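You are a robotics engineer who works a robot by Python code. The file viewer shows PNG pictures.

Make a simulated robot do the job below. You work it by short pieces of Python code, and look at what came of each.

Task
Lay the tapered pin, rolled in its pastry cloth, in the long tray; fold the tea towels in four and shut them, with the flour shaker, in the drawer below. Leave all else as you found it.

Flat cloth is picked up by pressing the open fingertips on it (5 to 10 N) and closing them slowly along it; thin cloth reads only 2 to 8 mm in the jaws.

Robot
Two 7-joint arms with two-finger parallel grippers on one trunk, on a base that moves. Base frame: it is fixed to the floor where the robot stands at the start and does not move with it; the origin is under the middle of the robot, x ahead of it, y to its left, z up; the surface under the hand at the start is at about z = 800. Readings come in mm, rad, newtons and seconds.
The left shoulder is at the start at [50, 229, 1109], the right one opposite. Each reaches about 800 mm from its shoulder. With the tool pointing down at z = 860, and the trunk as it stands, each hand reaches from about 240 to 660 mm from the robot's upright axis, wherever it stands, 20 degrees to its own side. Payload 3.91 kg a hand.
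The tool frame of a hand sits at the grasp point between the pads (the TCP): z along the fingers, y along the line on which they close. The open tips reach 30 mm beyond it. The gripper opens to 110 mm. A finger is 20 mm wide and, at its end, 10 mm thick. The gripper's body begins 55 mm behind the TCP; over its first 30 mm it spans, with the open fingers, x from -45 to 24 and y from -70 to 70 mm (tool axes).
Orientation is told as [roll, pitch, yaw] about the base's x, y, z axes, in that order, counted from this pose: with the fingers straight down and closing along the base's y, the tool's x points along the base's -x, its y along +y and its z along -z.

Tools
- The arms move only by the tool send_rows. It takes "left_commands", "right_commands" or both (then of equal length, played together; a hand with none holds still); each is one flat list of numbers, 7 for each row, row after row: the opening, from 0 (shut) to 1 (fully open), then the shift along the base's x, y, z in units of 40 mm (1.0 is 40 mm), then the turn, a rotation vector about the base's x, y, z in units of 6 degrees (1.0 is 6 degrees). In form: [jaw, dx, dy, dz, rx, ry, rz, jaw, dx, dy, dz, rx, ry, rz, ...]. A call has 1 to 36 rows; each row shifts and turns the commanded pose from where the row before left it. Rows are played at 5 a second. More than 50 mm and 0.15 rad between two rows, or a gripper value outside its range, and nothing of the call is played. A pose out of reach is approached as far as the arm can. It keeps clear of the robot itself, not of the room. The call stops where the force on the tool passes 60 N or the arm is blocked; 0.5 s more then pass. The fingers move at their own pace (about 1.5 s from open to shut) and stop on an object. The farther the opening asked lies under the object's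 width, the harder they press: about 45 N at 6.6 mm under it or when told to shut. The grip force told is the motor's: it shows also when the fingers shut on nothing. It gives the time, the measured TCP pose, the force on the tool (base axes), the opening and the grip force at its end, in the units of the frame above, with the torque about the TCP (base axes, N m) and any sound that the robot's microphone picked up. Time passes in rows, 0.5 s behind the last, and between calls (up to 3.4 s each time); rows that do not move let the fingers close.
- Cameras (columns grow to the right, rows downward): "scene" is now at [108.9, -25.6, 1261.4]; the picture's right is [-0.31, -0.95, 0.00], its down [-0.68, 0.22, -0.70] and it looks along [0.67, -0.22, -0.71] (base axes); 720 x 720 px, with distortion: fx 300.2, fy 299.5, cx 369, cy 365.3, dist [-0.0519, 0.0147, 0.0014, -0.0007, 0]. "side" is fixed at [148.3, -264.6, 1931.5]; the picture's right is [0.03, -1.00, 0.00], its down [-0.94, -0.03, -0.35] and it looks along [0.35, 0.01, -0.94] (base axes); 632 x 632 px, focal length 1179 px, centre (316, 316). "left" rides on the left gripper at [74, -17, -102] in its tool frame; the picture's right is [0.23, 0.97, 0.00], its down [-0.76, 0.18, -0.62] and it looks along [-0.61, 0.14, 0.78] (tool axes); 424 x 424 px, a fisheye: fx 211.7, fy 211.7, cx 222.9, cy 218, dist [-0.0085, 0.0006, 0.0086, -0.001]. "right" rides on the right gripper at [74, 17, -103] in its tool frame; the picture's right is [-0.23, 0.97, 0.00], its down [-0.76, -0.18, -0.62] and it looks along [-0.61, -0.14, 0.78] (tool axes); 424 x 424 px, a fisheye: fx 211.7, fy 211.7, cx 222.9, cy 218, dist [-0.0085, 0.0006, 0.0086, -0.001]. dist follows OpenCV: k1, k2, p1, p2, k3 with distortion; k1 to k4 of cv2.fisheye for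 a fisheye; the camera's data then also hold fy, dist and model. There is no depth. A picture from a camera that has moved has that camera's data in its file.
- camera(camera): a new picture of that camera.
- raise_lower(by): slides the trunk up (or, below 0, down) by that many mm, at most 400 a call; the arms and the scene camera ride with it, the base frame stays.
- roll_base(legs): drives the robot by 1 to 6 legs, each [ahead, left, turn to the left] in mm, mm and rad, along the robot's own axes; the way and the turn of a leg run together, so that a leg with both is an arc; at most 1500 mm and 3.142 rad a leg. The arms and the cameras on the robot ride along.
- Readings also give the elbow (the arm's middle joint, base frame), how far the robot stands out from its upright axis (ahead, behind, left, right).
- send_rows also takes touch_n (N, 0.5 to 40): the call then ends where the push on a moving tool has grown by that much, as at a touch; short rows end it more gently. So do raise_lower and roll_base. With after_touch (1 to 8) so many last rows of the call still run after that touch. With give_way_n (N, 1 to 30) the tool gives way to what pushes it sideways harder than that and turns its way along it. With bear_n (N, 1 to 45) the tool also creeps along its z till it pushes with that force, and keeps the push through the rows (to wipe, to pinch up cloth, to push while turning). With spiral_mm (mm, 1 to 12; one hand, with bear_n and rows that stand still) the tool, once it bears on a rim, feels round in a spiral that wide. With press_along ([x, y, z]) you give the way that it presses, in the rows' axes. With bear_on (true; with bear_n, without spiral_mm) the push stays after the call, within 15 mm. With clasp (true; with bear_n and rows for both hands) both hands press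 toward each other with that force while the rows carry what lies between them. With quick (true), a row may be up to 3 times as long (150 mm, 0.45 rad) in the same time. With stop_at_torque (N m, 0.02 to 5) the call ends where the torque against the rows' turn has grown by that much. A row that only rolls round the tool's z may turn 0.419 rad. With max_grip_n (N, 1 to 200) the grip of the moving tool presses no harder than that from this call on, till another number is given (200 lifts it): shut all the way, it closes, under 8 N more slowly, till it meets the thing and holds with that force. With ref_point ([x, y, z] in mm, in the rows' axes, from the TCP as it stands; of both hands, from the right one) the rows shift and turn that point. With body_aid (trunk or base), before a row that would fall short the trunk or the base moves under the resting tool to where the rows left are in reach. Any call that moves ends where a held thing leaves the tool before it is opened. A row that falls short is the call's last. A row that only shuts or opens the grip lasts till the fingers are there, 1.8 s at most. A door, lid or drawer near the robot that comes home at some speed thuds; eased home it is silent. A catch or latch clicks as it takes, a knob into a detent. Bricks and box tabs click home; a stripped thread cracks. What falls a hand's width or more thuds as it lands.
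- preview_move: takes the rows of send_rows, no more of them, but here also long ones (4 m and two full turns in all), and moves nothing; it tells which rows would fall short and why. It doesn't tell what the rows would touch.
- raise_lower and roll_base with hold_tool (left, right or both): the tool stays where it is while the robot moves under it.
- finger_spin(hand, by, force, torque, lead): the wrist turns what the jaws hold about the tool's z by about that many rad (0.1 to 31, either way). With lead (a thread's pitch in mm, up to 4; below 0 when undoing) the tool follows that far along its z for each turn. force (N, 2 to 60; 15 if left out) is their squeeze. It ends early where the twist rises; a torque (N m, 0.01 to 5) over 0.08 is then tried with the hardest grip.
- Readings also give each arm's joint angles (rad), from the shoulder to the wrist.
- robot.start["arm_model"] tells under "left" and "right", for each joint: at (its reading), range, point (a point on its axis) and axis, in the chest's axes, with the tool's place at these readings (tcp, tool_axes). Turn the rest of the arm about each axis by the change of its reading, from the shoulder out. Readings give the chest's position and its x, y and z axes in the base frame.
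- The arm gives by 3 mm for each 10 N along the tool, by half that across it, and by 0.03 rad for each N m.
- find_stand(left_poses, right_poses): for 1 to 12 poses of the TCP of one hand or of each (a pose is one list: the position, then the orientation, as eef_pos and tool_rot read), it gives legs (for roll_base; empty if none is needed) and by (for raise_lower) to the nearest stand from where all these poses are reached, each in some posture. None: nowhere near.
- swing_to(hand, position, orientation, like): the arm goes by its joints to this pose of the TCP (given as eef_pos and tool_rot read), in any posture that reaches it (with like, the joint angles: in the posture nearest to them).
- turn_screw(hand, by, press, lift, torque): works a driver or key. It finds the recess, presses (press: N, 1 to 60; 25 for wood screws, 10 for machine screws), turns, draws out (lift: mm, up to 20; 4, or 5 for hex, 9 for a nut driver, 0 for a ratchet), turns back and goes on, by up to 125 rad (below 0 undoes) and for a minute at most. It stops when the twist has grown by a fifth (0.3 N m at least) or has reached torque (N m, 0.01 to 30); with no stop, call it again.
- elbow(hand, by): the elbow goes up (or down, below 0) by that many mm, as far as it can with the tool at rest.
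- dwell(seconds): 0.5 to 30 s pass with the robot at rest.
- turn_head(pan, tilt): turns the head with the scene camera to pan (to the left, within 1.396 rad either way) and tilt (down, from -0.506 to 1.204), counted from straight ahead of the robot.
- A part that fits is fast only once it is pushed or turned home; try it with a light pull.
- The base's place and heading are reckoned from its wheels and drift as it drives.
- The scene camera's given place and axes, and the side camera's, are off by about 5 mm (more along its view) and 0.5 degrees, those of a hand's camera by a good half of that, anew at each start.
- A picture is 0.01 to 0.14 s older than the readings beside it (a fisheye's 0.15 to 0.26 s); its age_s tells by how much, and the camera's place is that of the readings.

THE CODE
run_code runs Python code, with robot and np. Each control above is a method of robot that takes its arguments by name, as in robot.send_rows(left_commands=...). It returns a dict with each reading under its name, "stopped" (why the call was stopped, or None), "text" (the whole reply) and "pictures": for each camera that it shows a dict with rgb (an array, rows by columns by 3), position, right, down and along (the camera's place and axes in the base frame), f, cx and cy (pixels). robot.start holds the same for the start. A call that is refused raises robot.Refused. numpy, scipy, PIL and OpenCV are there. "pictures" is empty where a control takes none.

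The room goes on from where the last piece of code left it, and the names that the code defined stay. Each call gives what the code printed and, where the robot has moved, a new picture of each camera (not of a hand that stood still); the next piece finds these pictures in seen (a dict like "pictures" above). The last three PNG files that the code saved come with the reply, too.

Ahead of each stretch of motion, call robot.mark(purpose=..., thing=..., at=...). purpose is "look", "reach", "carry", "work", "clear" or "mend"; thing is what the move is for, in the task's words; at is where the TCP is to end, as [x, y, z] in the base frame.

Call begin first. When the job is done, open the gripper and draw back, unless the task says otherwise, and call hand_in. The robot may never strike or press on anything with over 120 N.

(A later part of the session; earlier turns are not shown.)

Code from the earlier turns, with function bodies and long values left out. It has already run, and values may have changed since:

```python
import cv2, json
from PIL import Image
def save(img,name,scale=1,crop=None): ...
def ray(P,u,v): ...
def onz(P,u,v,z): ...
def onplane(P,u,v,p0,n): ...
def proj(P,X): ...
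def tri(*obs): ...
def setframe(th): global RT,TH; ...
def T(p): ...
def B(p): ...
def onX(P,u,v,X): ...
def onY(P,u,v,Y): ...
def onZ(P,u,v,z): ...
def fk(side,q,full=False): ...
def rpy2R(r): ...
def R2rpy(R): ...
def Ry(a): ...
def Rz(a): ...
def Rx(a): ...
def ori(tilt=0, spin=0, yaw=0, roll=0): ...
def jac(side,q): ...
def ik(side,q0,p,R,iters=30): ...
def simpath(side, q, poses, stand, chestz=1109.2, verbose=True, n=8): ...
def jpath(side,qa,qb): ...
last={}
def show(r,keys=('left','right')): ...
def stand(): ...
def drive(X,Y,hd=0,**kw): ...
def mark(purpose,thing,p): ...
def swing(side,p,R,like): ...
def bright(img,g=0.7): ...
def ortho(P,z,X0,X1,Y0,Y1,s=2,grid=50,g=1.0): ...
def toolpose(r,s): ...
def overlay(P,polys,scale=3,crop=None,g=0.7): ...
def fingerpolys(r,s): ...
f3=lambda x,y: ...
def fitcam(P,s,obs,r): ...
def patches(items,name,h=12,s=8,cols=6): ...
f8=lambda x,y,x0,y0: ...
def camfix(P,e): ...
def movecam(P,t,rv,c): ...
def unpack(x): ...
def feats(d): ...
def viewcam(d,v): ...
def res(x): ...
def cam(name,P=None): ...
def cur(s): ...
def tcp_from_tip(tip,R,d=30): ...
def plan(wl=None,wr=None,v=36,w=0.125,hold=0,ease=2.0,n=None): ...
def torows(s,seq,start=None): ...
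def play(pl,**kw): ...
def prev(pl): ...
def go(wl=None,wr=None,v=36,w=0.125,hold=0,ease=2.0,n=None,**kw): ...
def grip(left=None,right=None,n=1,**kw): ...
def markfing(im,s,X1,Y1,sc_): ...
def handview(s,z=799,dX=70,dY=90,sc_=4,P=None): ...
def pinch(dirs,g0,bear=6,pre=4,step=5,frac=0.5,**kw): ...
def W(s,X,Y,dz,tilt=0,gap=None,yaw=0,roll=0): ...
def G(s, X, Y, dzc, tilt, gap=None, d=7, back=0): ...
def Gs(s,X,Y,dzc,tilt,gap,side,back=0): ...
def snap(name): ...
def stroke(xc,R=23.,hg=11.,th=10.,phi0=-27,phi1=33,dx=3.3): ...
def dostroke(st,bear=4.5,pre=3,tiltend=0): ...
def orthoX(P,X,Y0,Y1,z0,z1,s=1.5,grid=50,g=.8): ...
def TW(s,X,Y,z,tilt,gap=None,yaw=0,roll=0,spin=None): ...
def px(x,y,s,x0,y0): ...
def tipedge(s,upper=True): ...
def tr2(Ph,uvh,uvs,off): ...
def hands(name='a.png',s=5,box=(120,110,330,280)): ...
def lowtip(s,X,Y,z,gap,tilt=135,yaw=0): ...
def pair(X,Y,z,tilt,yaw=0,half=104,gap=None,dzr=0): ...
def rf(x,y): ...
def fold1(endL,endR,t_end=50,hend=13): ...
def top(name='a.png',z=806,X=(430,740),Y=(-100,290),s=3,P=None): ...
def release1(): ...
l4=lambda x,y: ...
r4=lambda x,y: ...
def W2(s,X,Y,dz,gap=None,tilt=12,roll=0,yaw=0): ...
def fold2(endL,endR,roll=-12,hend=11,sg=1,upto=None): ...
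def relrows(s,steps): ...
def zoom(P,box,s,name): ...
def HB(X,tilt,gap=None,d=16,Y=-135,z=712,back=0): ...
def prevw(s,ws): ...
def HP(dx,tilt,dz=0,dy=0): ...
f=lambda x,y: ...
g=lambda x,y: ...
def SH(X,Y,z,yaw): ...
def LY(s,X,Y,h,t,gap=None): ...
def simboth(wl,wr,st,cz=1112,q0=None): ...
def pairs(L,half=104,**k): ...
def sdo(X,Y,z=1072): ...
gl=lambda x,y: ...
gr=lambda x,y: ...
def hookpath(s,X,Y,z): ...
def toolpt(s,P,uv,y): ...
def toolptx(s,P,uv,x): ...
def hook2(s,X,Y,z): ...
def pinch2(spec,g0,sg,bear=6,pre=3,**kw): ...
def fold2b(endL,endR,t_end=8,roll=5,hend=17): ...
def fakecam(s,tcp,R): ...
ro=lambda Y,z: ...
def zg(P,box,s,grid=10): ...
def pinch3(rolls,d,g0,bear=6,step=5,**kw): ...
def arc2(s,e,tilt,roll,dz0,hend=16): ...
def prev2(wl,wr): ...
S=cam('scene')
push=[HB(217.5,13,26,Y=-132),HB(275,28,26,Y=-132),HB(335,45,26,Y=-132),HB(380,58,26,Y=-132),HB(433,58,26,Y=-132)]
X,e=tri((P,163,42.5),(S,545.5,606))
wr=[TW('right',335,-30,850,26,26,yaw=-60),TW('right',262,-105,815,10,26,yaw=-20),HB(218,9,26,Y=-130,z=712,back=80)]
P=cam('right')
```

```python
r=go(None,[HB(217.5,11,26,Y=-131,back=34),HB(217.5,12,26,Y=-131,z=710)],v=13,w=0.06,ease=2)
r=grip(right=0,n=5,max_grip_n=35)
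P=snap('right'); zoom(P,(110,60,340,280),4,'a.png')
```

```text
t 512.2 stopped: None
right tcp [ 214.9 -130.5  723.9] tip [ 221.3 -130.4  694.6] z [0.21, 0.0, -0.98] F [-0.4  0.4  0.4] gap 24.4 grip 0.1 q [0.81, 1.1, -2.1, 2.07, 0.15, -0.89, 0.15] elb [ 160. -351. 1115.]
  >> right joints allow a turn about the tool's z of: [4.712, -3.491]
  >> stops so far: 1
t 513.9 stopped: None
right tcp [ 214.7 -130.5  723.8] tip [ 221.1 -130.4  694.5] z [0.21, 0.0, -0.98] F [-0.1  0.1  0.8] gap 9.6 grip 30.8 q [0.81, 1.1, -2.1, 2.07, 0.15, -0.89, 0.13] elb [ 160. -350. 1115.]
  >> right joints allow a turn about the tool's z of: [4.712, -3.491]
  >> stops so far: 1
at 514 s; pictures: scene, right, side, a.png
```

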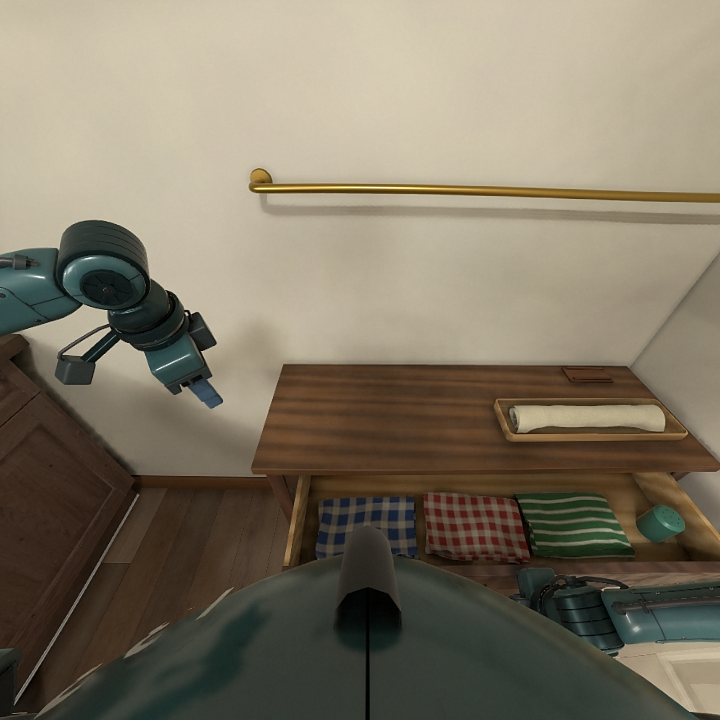

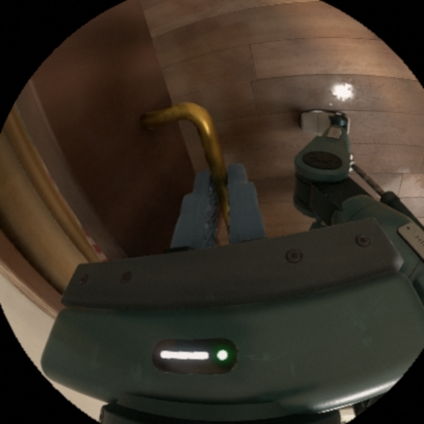

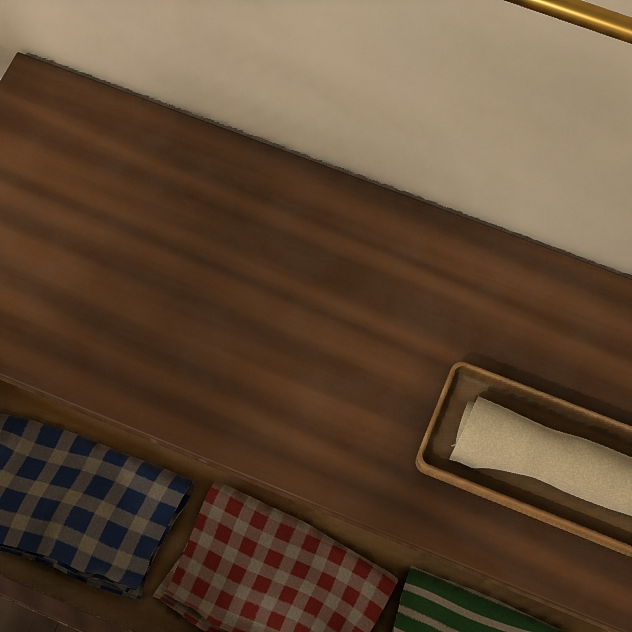

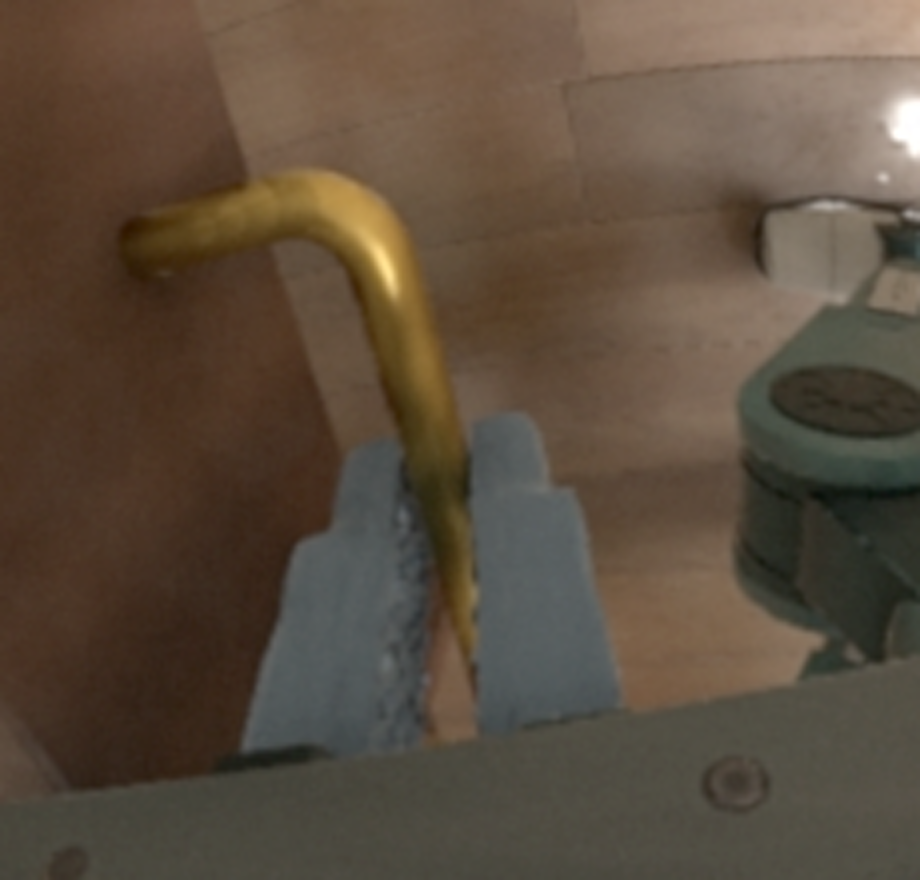

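```python
P=cam('right'); q=onY(P,167.5,115.5,-187.5); print('post',q.round(1))
zb=float(np.clip(q[2],706,713)); p,R=cur('right'); bar=np.array([217.8,p[1],zb]); d=30-(bar-p)@R[:,2]; print(zb,d)
push=[HB(262,22,0,d,p[1],zb),HB(310,37,0,d,p[1],zb),HB(350,50,0,d,p[1],zb)]
mark('work','drawer: push it shut',HB(433,58,0,d,p[1],zb)[0])
r=go(None,push,v=11,w=0.06,ease=3)
P=snap('right'); zoom(P,(60,40,340,280),3,'a.png')
```

```text
post [ 227.3 -187.5  729.1]
713.0 18.79229860223174
t 517.6 stopped: None
right tcp [ 328.7 -128.7  718.1] tip [ 351.1 -128.3  698.2] z [0.75, 0.01, -0.66] F [-18.6   4.4  -0.1] gap 9.6 grip 30.5 q [0.63, 0.96, -1.96, 1.8, -0.63, -1.01, 0.62] elb [ 160. -327. 1071.]
  >> right joints allow a turn about the tool's z of: [5.061, -3.84]
  >> stops so far: 1
at 518 s; pictures: scene, right, side, a.png
```

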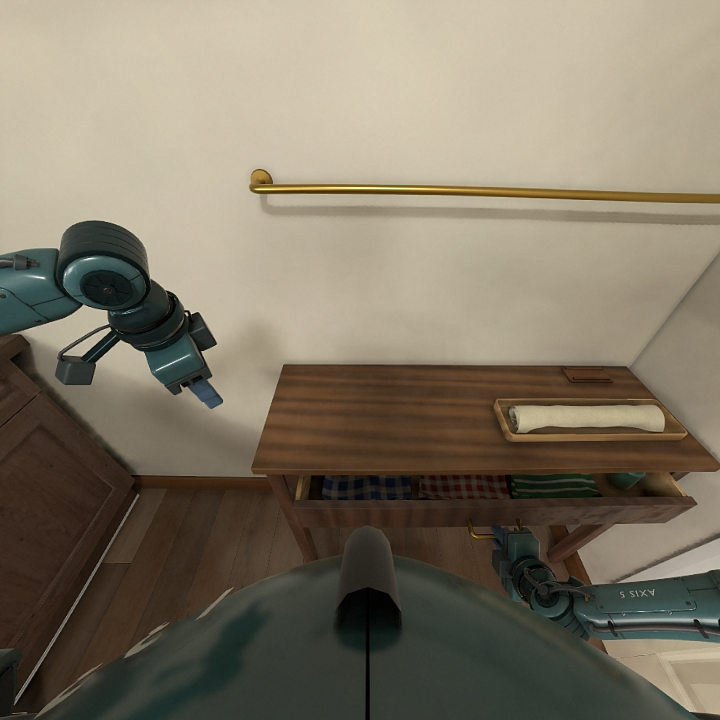

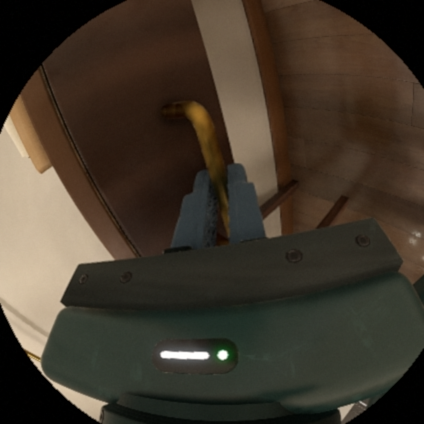

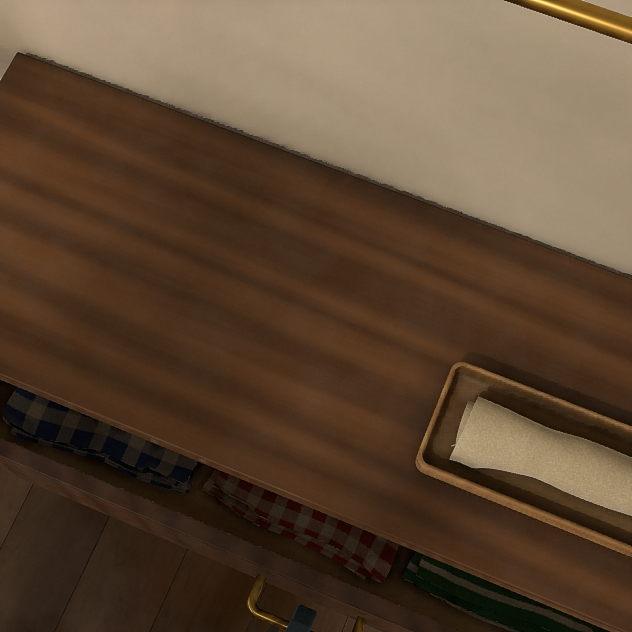

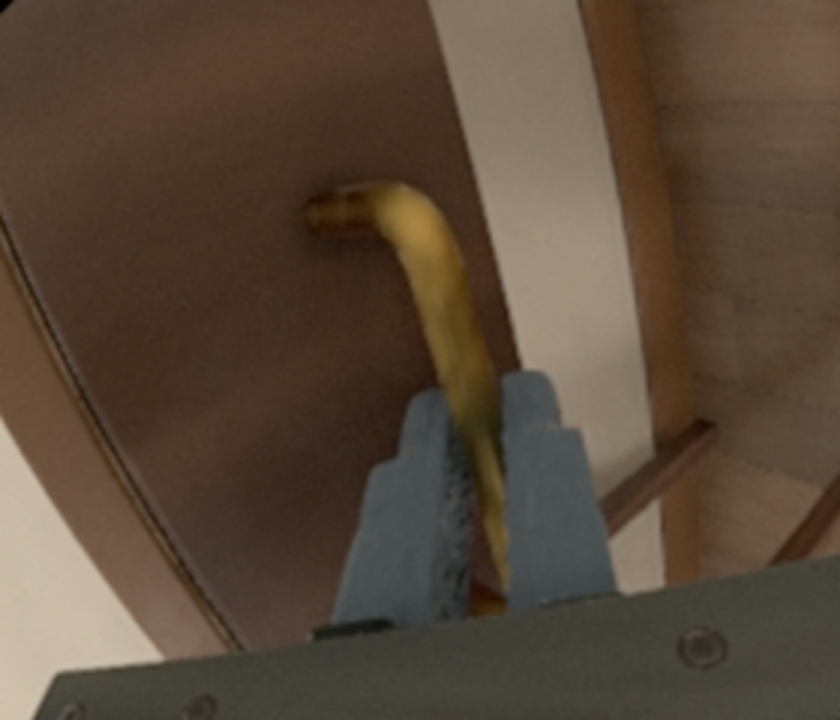

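```python
p,R=cur('right'); bar=p+(30-d)*R[:,2]; print(bar)
r=go(None,[HB(378,57,0,d,bar[1]+1.3,bar[2]),HB(417,57,0,d,bar[1]+2.5,bar[2])],v=10,w=0.05,ease=2.5)
if not r['stopped']:
    p,R=cur('right')
    r=show(robot.send_rows(right_commands=relrows('right',[(0,(2,0,0))]*14),touch_n=9),('right',))
p,R=cur('right'); print('bar',p+(30-d)*R[:,2])
P=snap('right'); zoom(P,(40,20,340,280),3,'a.png')
```

```text
[ 337.  -128.5  710.7]
t 520.2 stopped: None
right tcp [ 408.7 -127.7  715.5] tip [ 434.  -127.9  699.3] z [0.84, -0.01, -0.54] F [-18.8  -0.   -0.1] gap 9.6 grip 30.4 q [0.65, 0.85, -1.86, 1.58, -0.7, -0.96, 0.68] elb [ 181. -303. 1052.]
  >> right joints allow a turn about the tool's z of: [5.236, -4.014]
  >> stops so far: 1
t 522.8 stopped: stopped in row 10 (right hand): the force on the tool changed by as much as was asked; the commanded pose now lies on the row's line, as far along as the tool got
right tcp [ 421.7 -127.6  714.7] tip [ 446.9 -127.8  698.4] z [0.84, -0.0, -0.54] F [-3.5 -1.   2.3] gap 9.6 grip 29.9 q [0.68, 0.83, -1.88, 1.55, -0.68, -0.94, 0.68] elb [ 189. -299. 1053.]
  >> right joints allow a turn about the tool's z of: [5.236, -4.014]
  >> heard: thud
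  >> stops so far: 1
  >> stopped in row 10 (right hand): the force on the tool changed by as much as was asked; the commanded pose now lies on the row's line, as far along as the tool got
bar [ 431.1 -127.7  708.6]
at 523 s; pictures: scene, right, side, a.png
```

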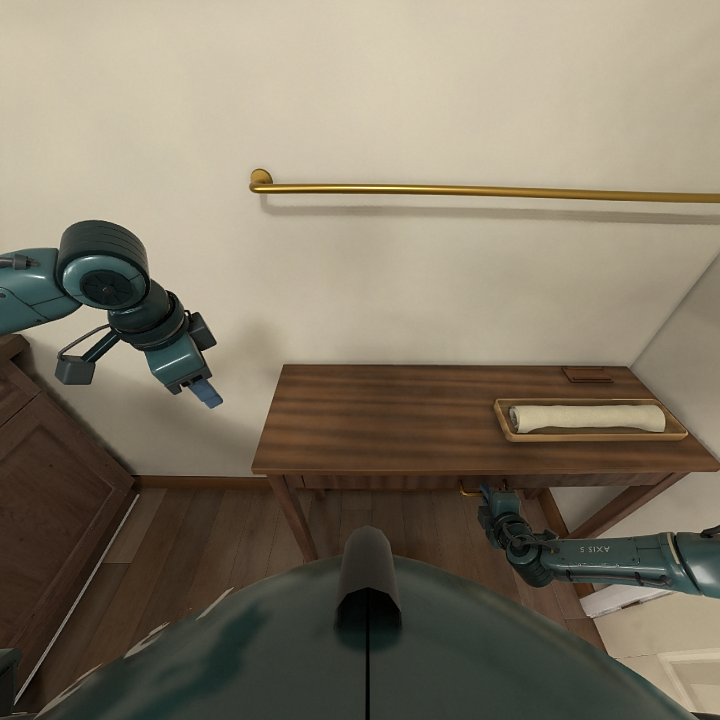

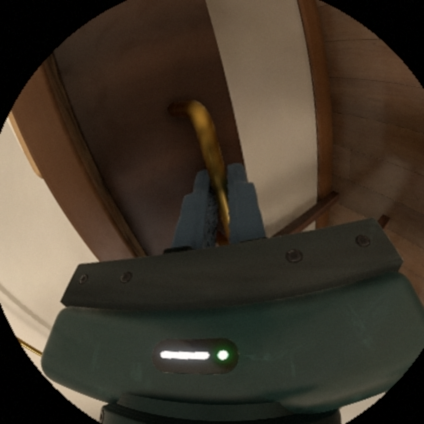

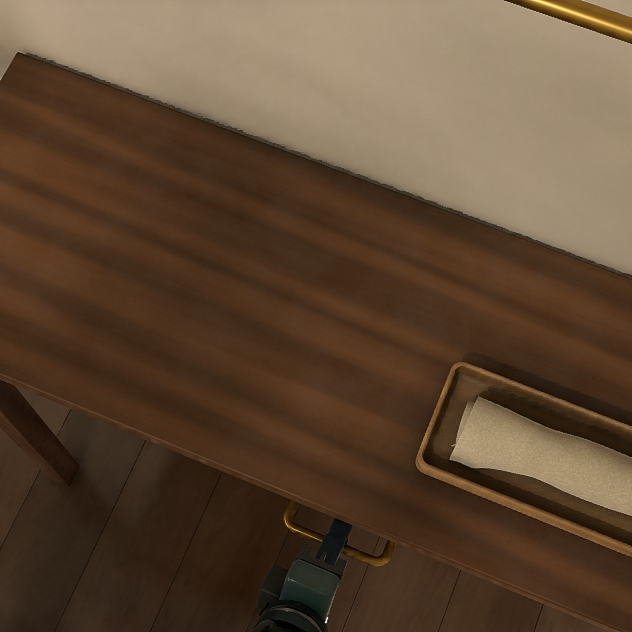

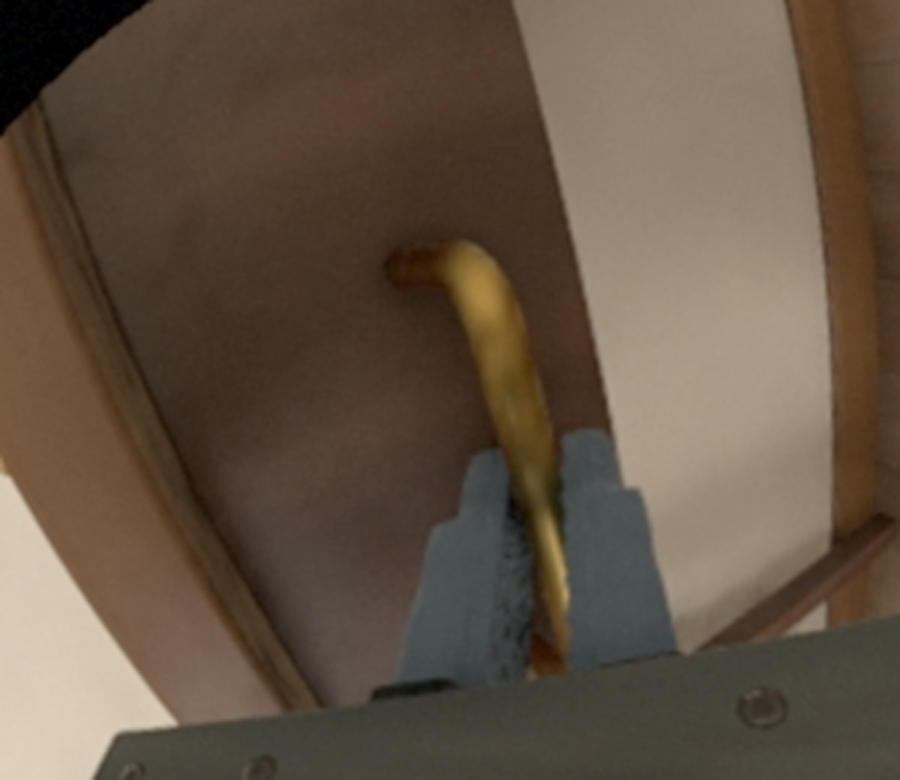

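```python
A=robot.start['pictures']['side']['rgb']; Bn=snap('side')['rgb']
def zz(im,box,s): x0,y0,x1,y1=box; return cv2.resize(bright(im,.7)[y0:y1,x0:x1],None,fx=s,fy=s,interpolation=cv2.INTER_CUBIC)
box=(265,480,415,585)
Image.fromarray(np.hstack([zz(A,box,6),zz(Bn,box,6)])).save('a.png')
Image.fromarray(np.hstack([A,Bn])).save('b.png')
Image.fromarray(np.hstack([robot.start['pictures']['scene']['rgb'],snap('scene')['rgb']])).save('c.png')
def gold(im):
    x0,y0,x1,y1=box; a=im[y0:y1,x0:x1].astype(float); return np.clip((a[...,0]+a[...,1])/2-a[...,2]-25,0,None)*(a[...,1]>0.66*a[...,0])
for sub in((slice(15,60),slice(12,42)),(slice(55,95),slice(100,135))):
    a=gold(A)[sub].astype(np.float32); b=gold(Bn)[sub].astype(np.float32); print(cv2.phaseCorrelate(a,b))
```

```text
((-0.35757338808783423, 0.3799137497159357), 0.8843961736891005)
((0.2131271357755864, -0.008478249995054199), 0.917851655350791)
at 523 s; pictures: a.png, b.png, c.png
```

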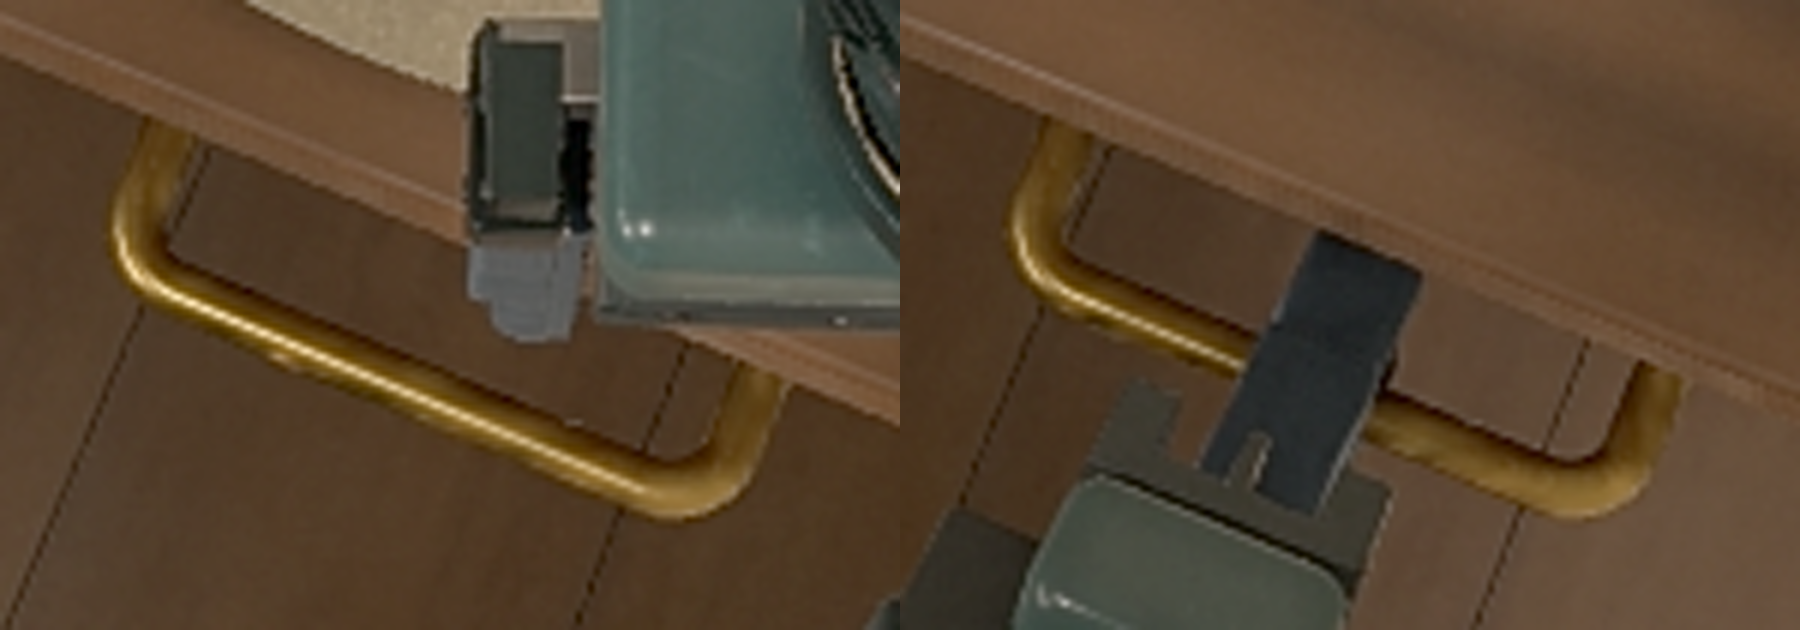

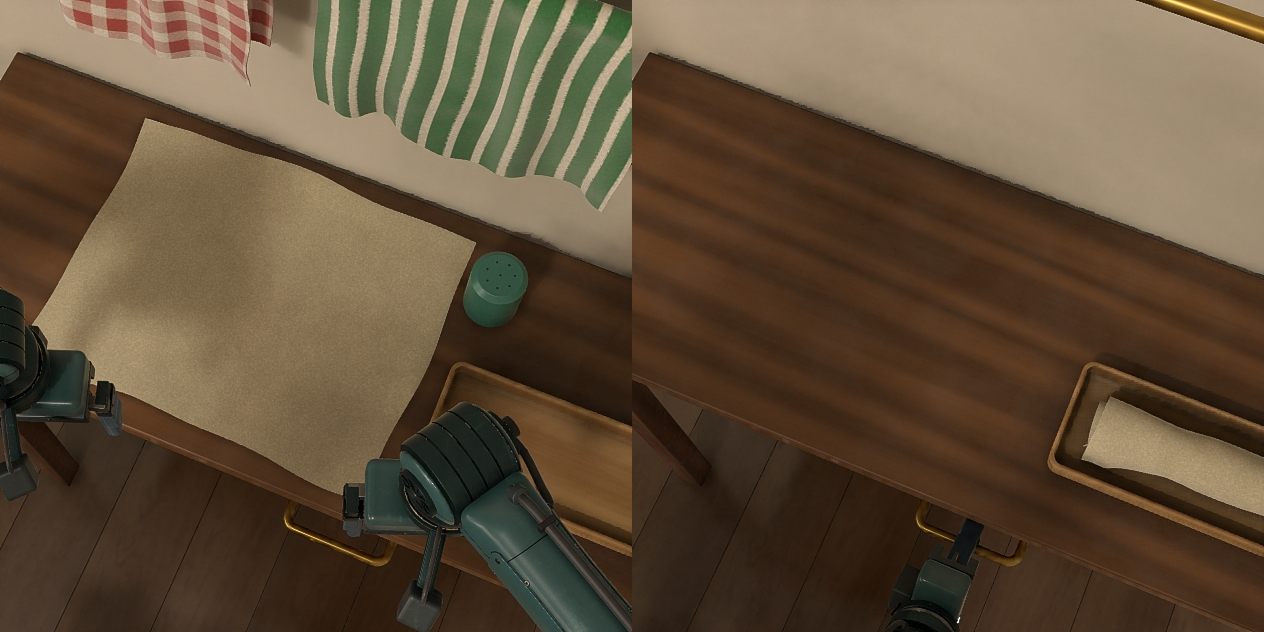

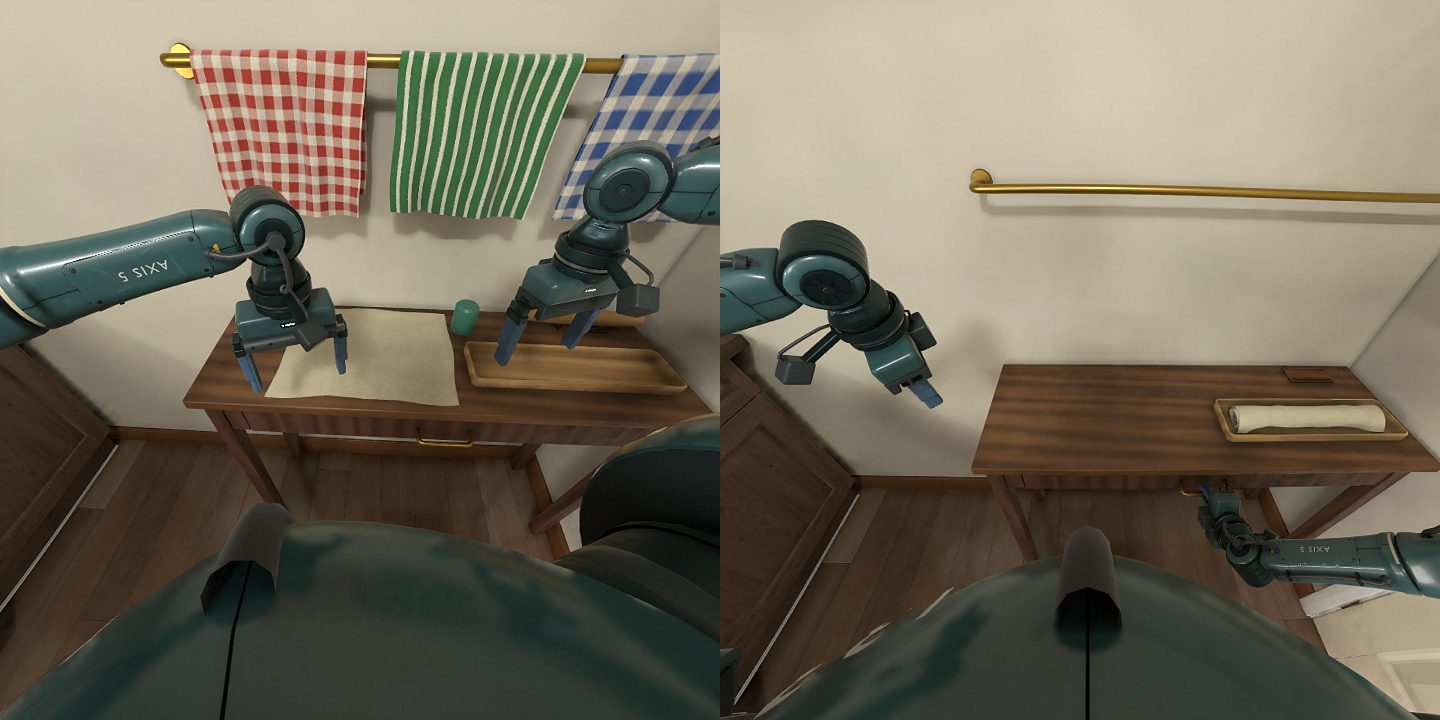

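```python
p,R=cur('right')
wr=[(p-45*R[:,2],R,40),TW('right',350,-150,800,38,60)]
mark('clear','drawer handle: let go and draw back',wr[-1][0])
grip(right=32,n=2,max_grip_n=200)
prevw('right',wr)
r=go(None,wr,v=16,w=0.08,ease=2.5)
for c in ['side','scene','right','left']: snap(c)
Bn=cam('side')['rgb']
Image.fromarray(np.hstack([zz(A,box,5),zz(Bn,box,5)])).save('a.png')
zoom(cam('scene'),(470,350,720,520),5,'b.png')
```

```text
t 523.5 stopped: None
right tcp [ 421.6 -127.9  714.8] tip [ 446.8 -128.   698.5] z [0.84, -0.0, -0.54] F [-0.7  0.1  0. ] gap 31.8 grip 0.0 q [0.68, 0.84, -1.88, 1.55, -0.68, -0.94, 0.68] elb [ 189. -299. 1053.]
  >> right joints allow a turn about the tool's z of: [5.236, -4.014]
  >> stops so far: 1
every row is in reach
t 526.4 stopped: None
right tcp [ 331.6 -149.7  823.4] tip [ 350.1 -149.8  799.8] z [0.62, -0.0, -0.79] F [-0.5 -0.1 -0.1] gap 59.9 grip 0.1 q [0.89, 1.28, -1.93, 2.21, -0.15, -0.94, 0.2] elb [ 132. -373. 1155.]
  >> right joints allow a turn about the tool's z of: [2.967, -3.491]
  >> stops so far: 1
at 526 s; pictures: scene, right, side, a.png, b.png
```

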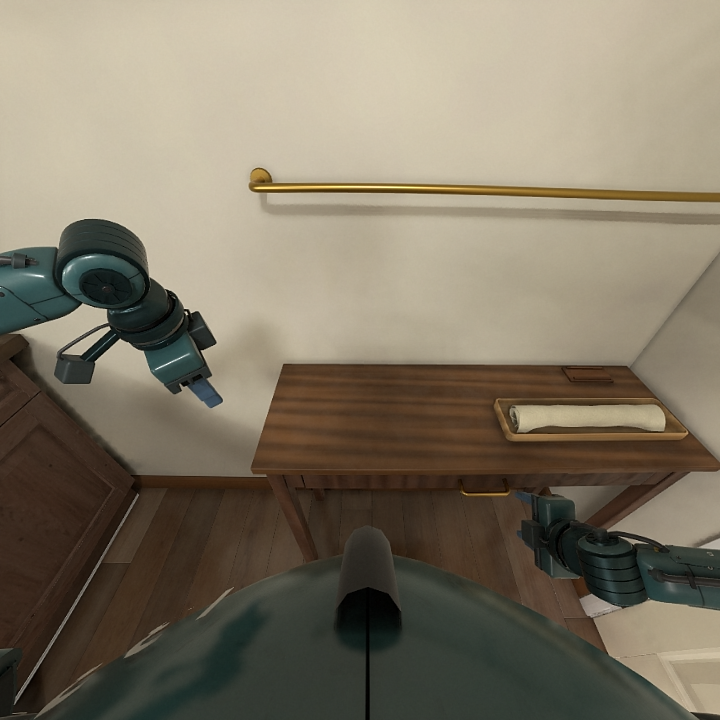

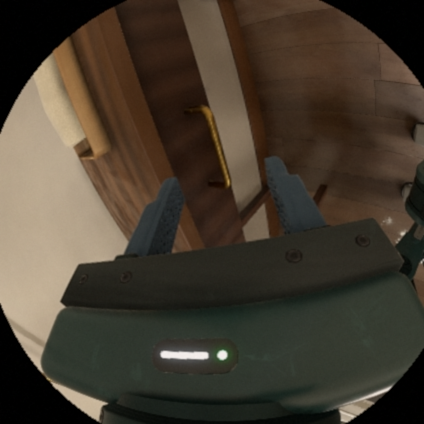

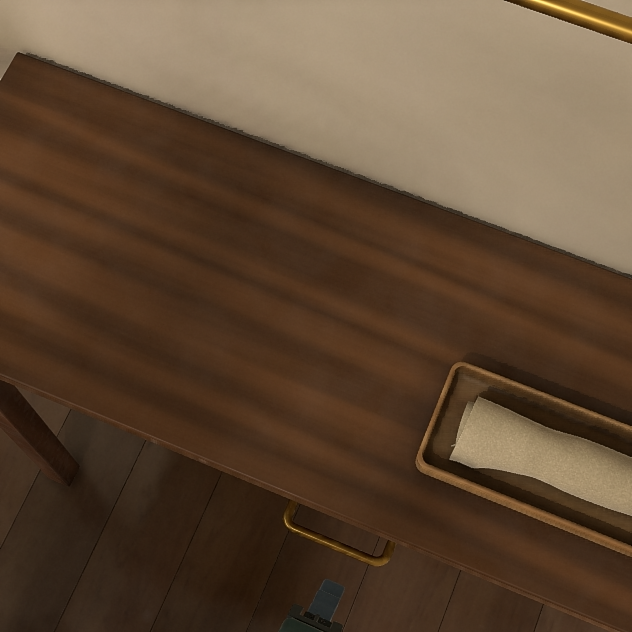

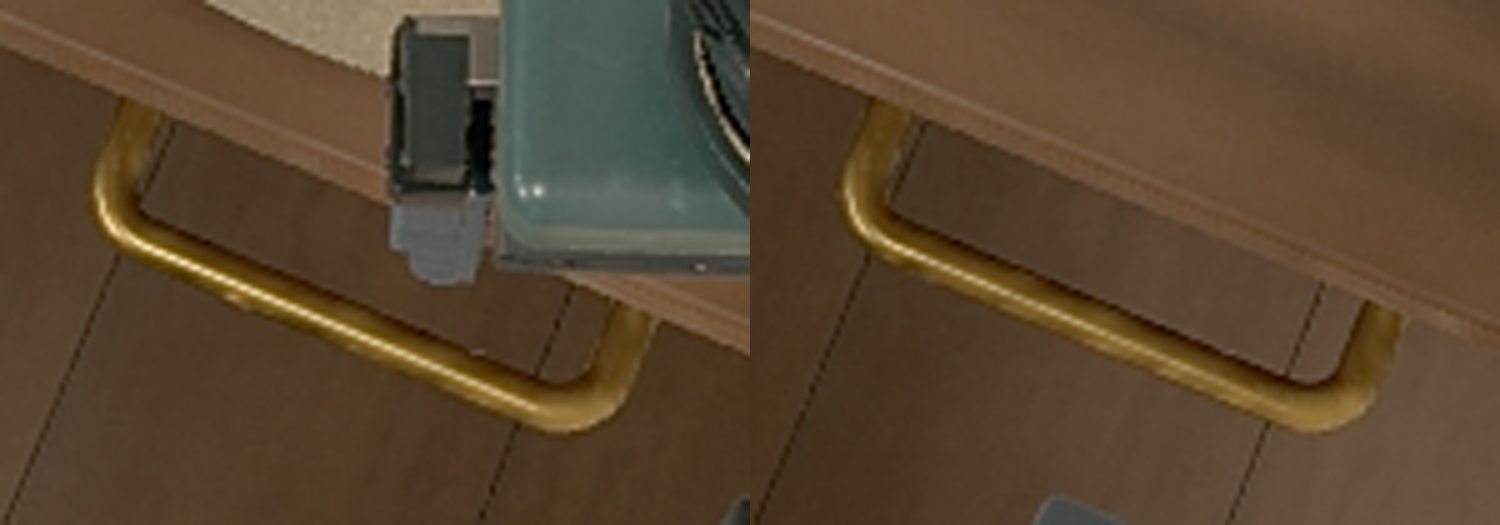

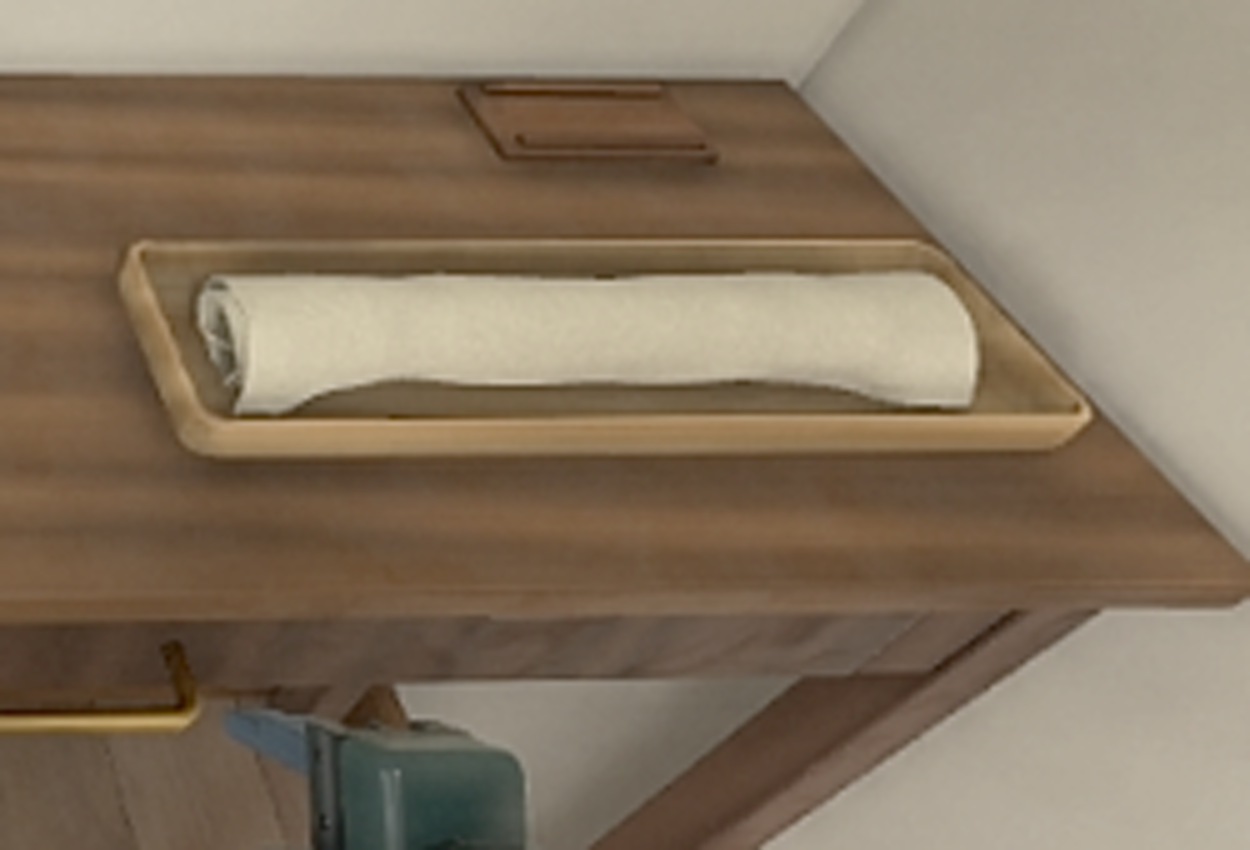

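Request:
hand_in()

```text
Handed in.
```

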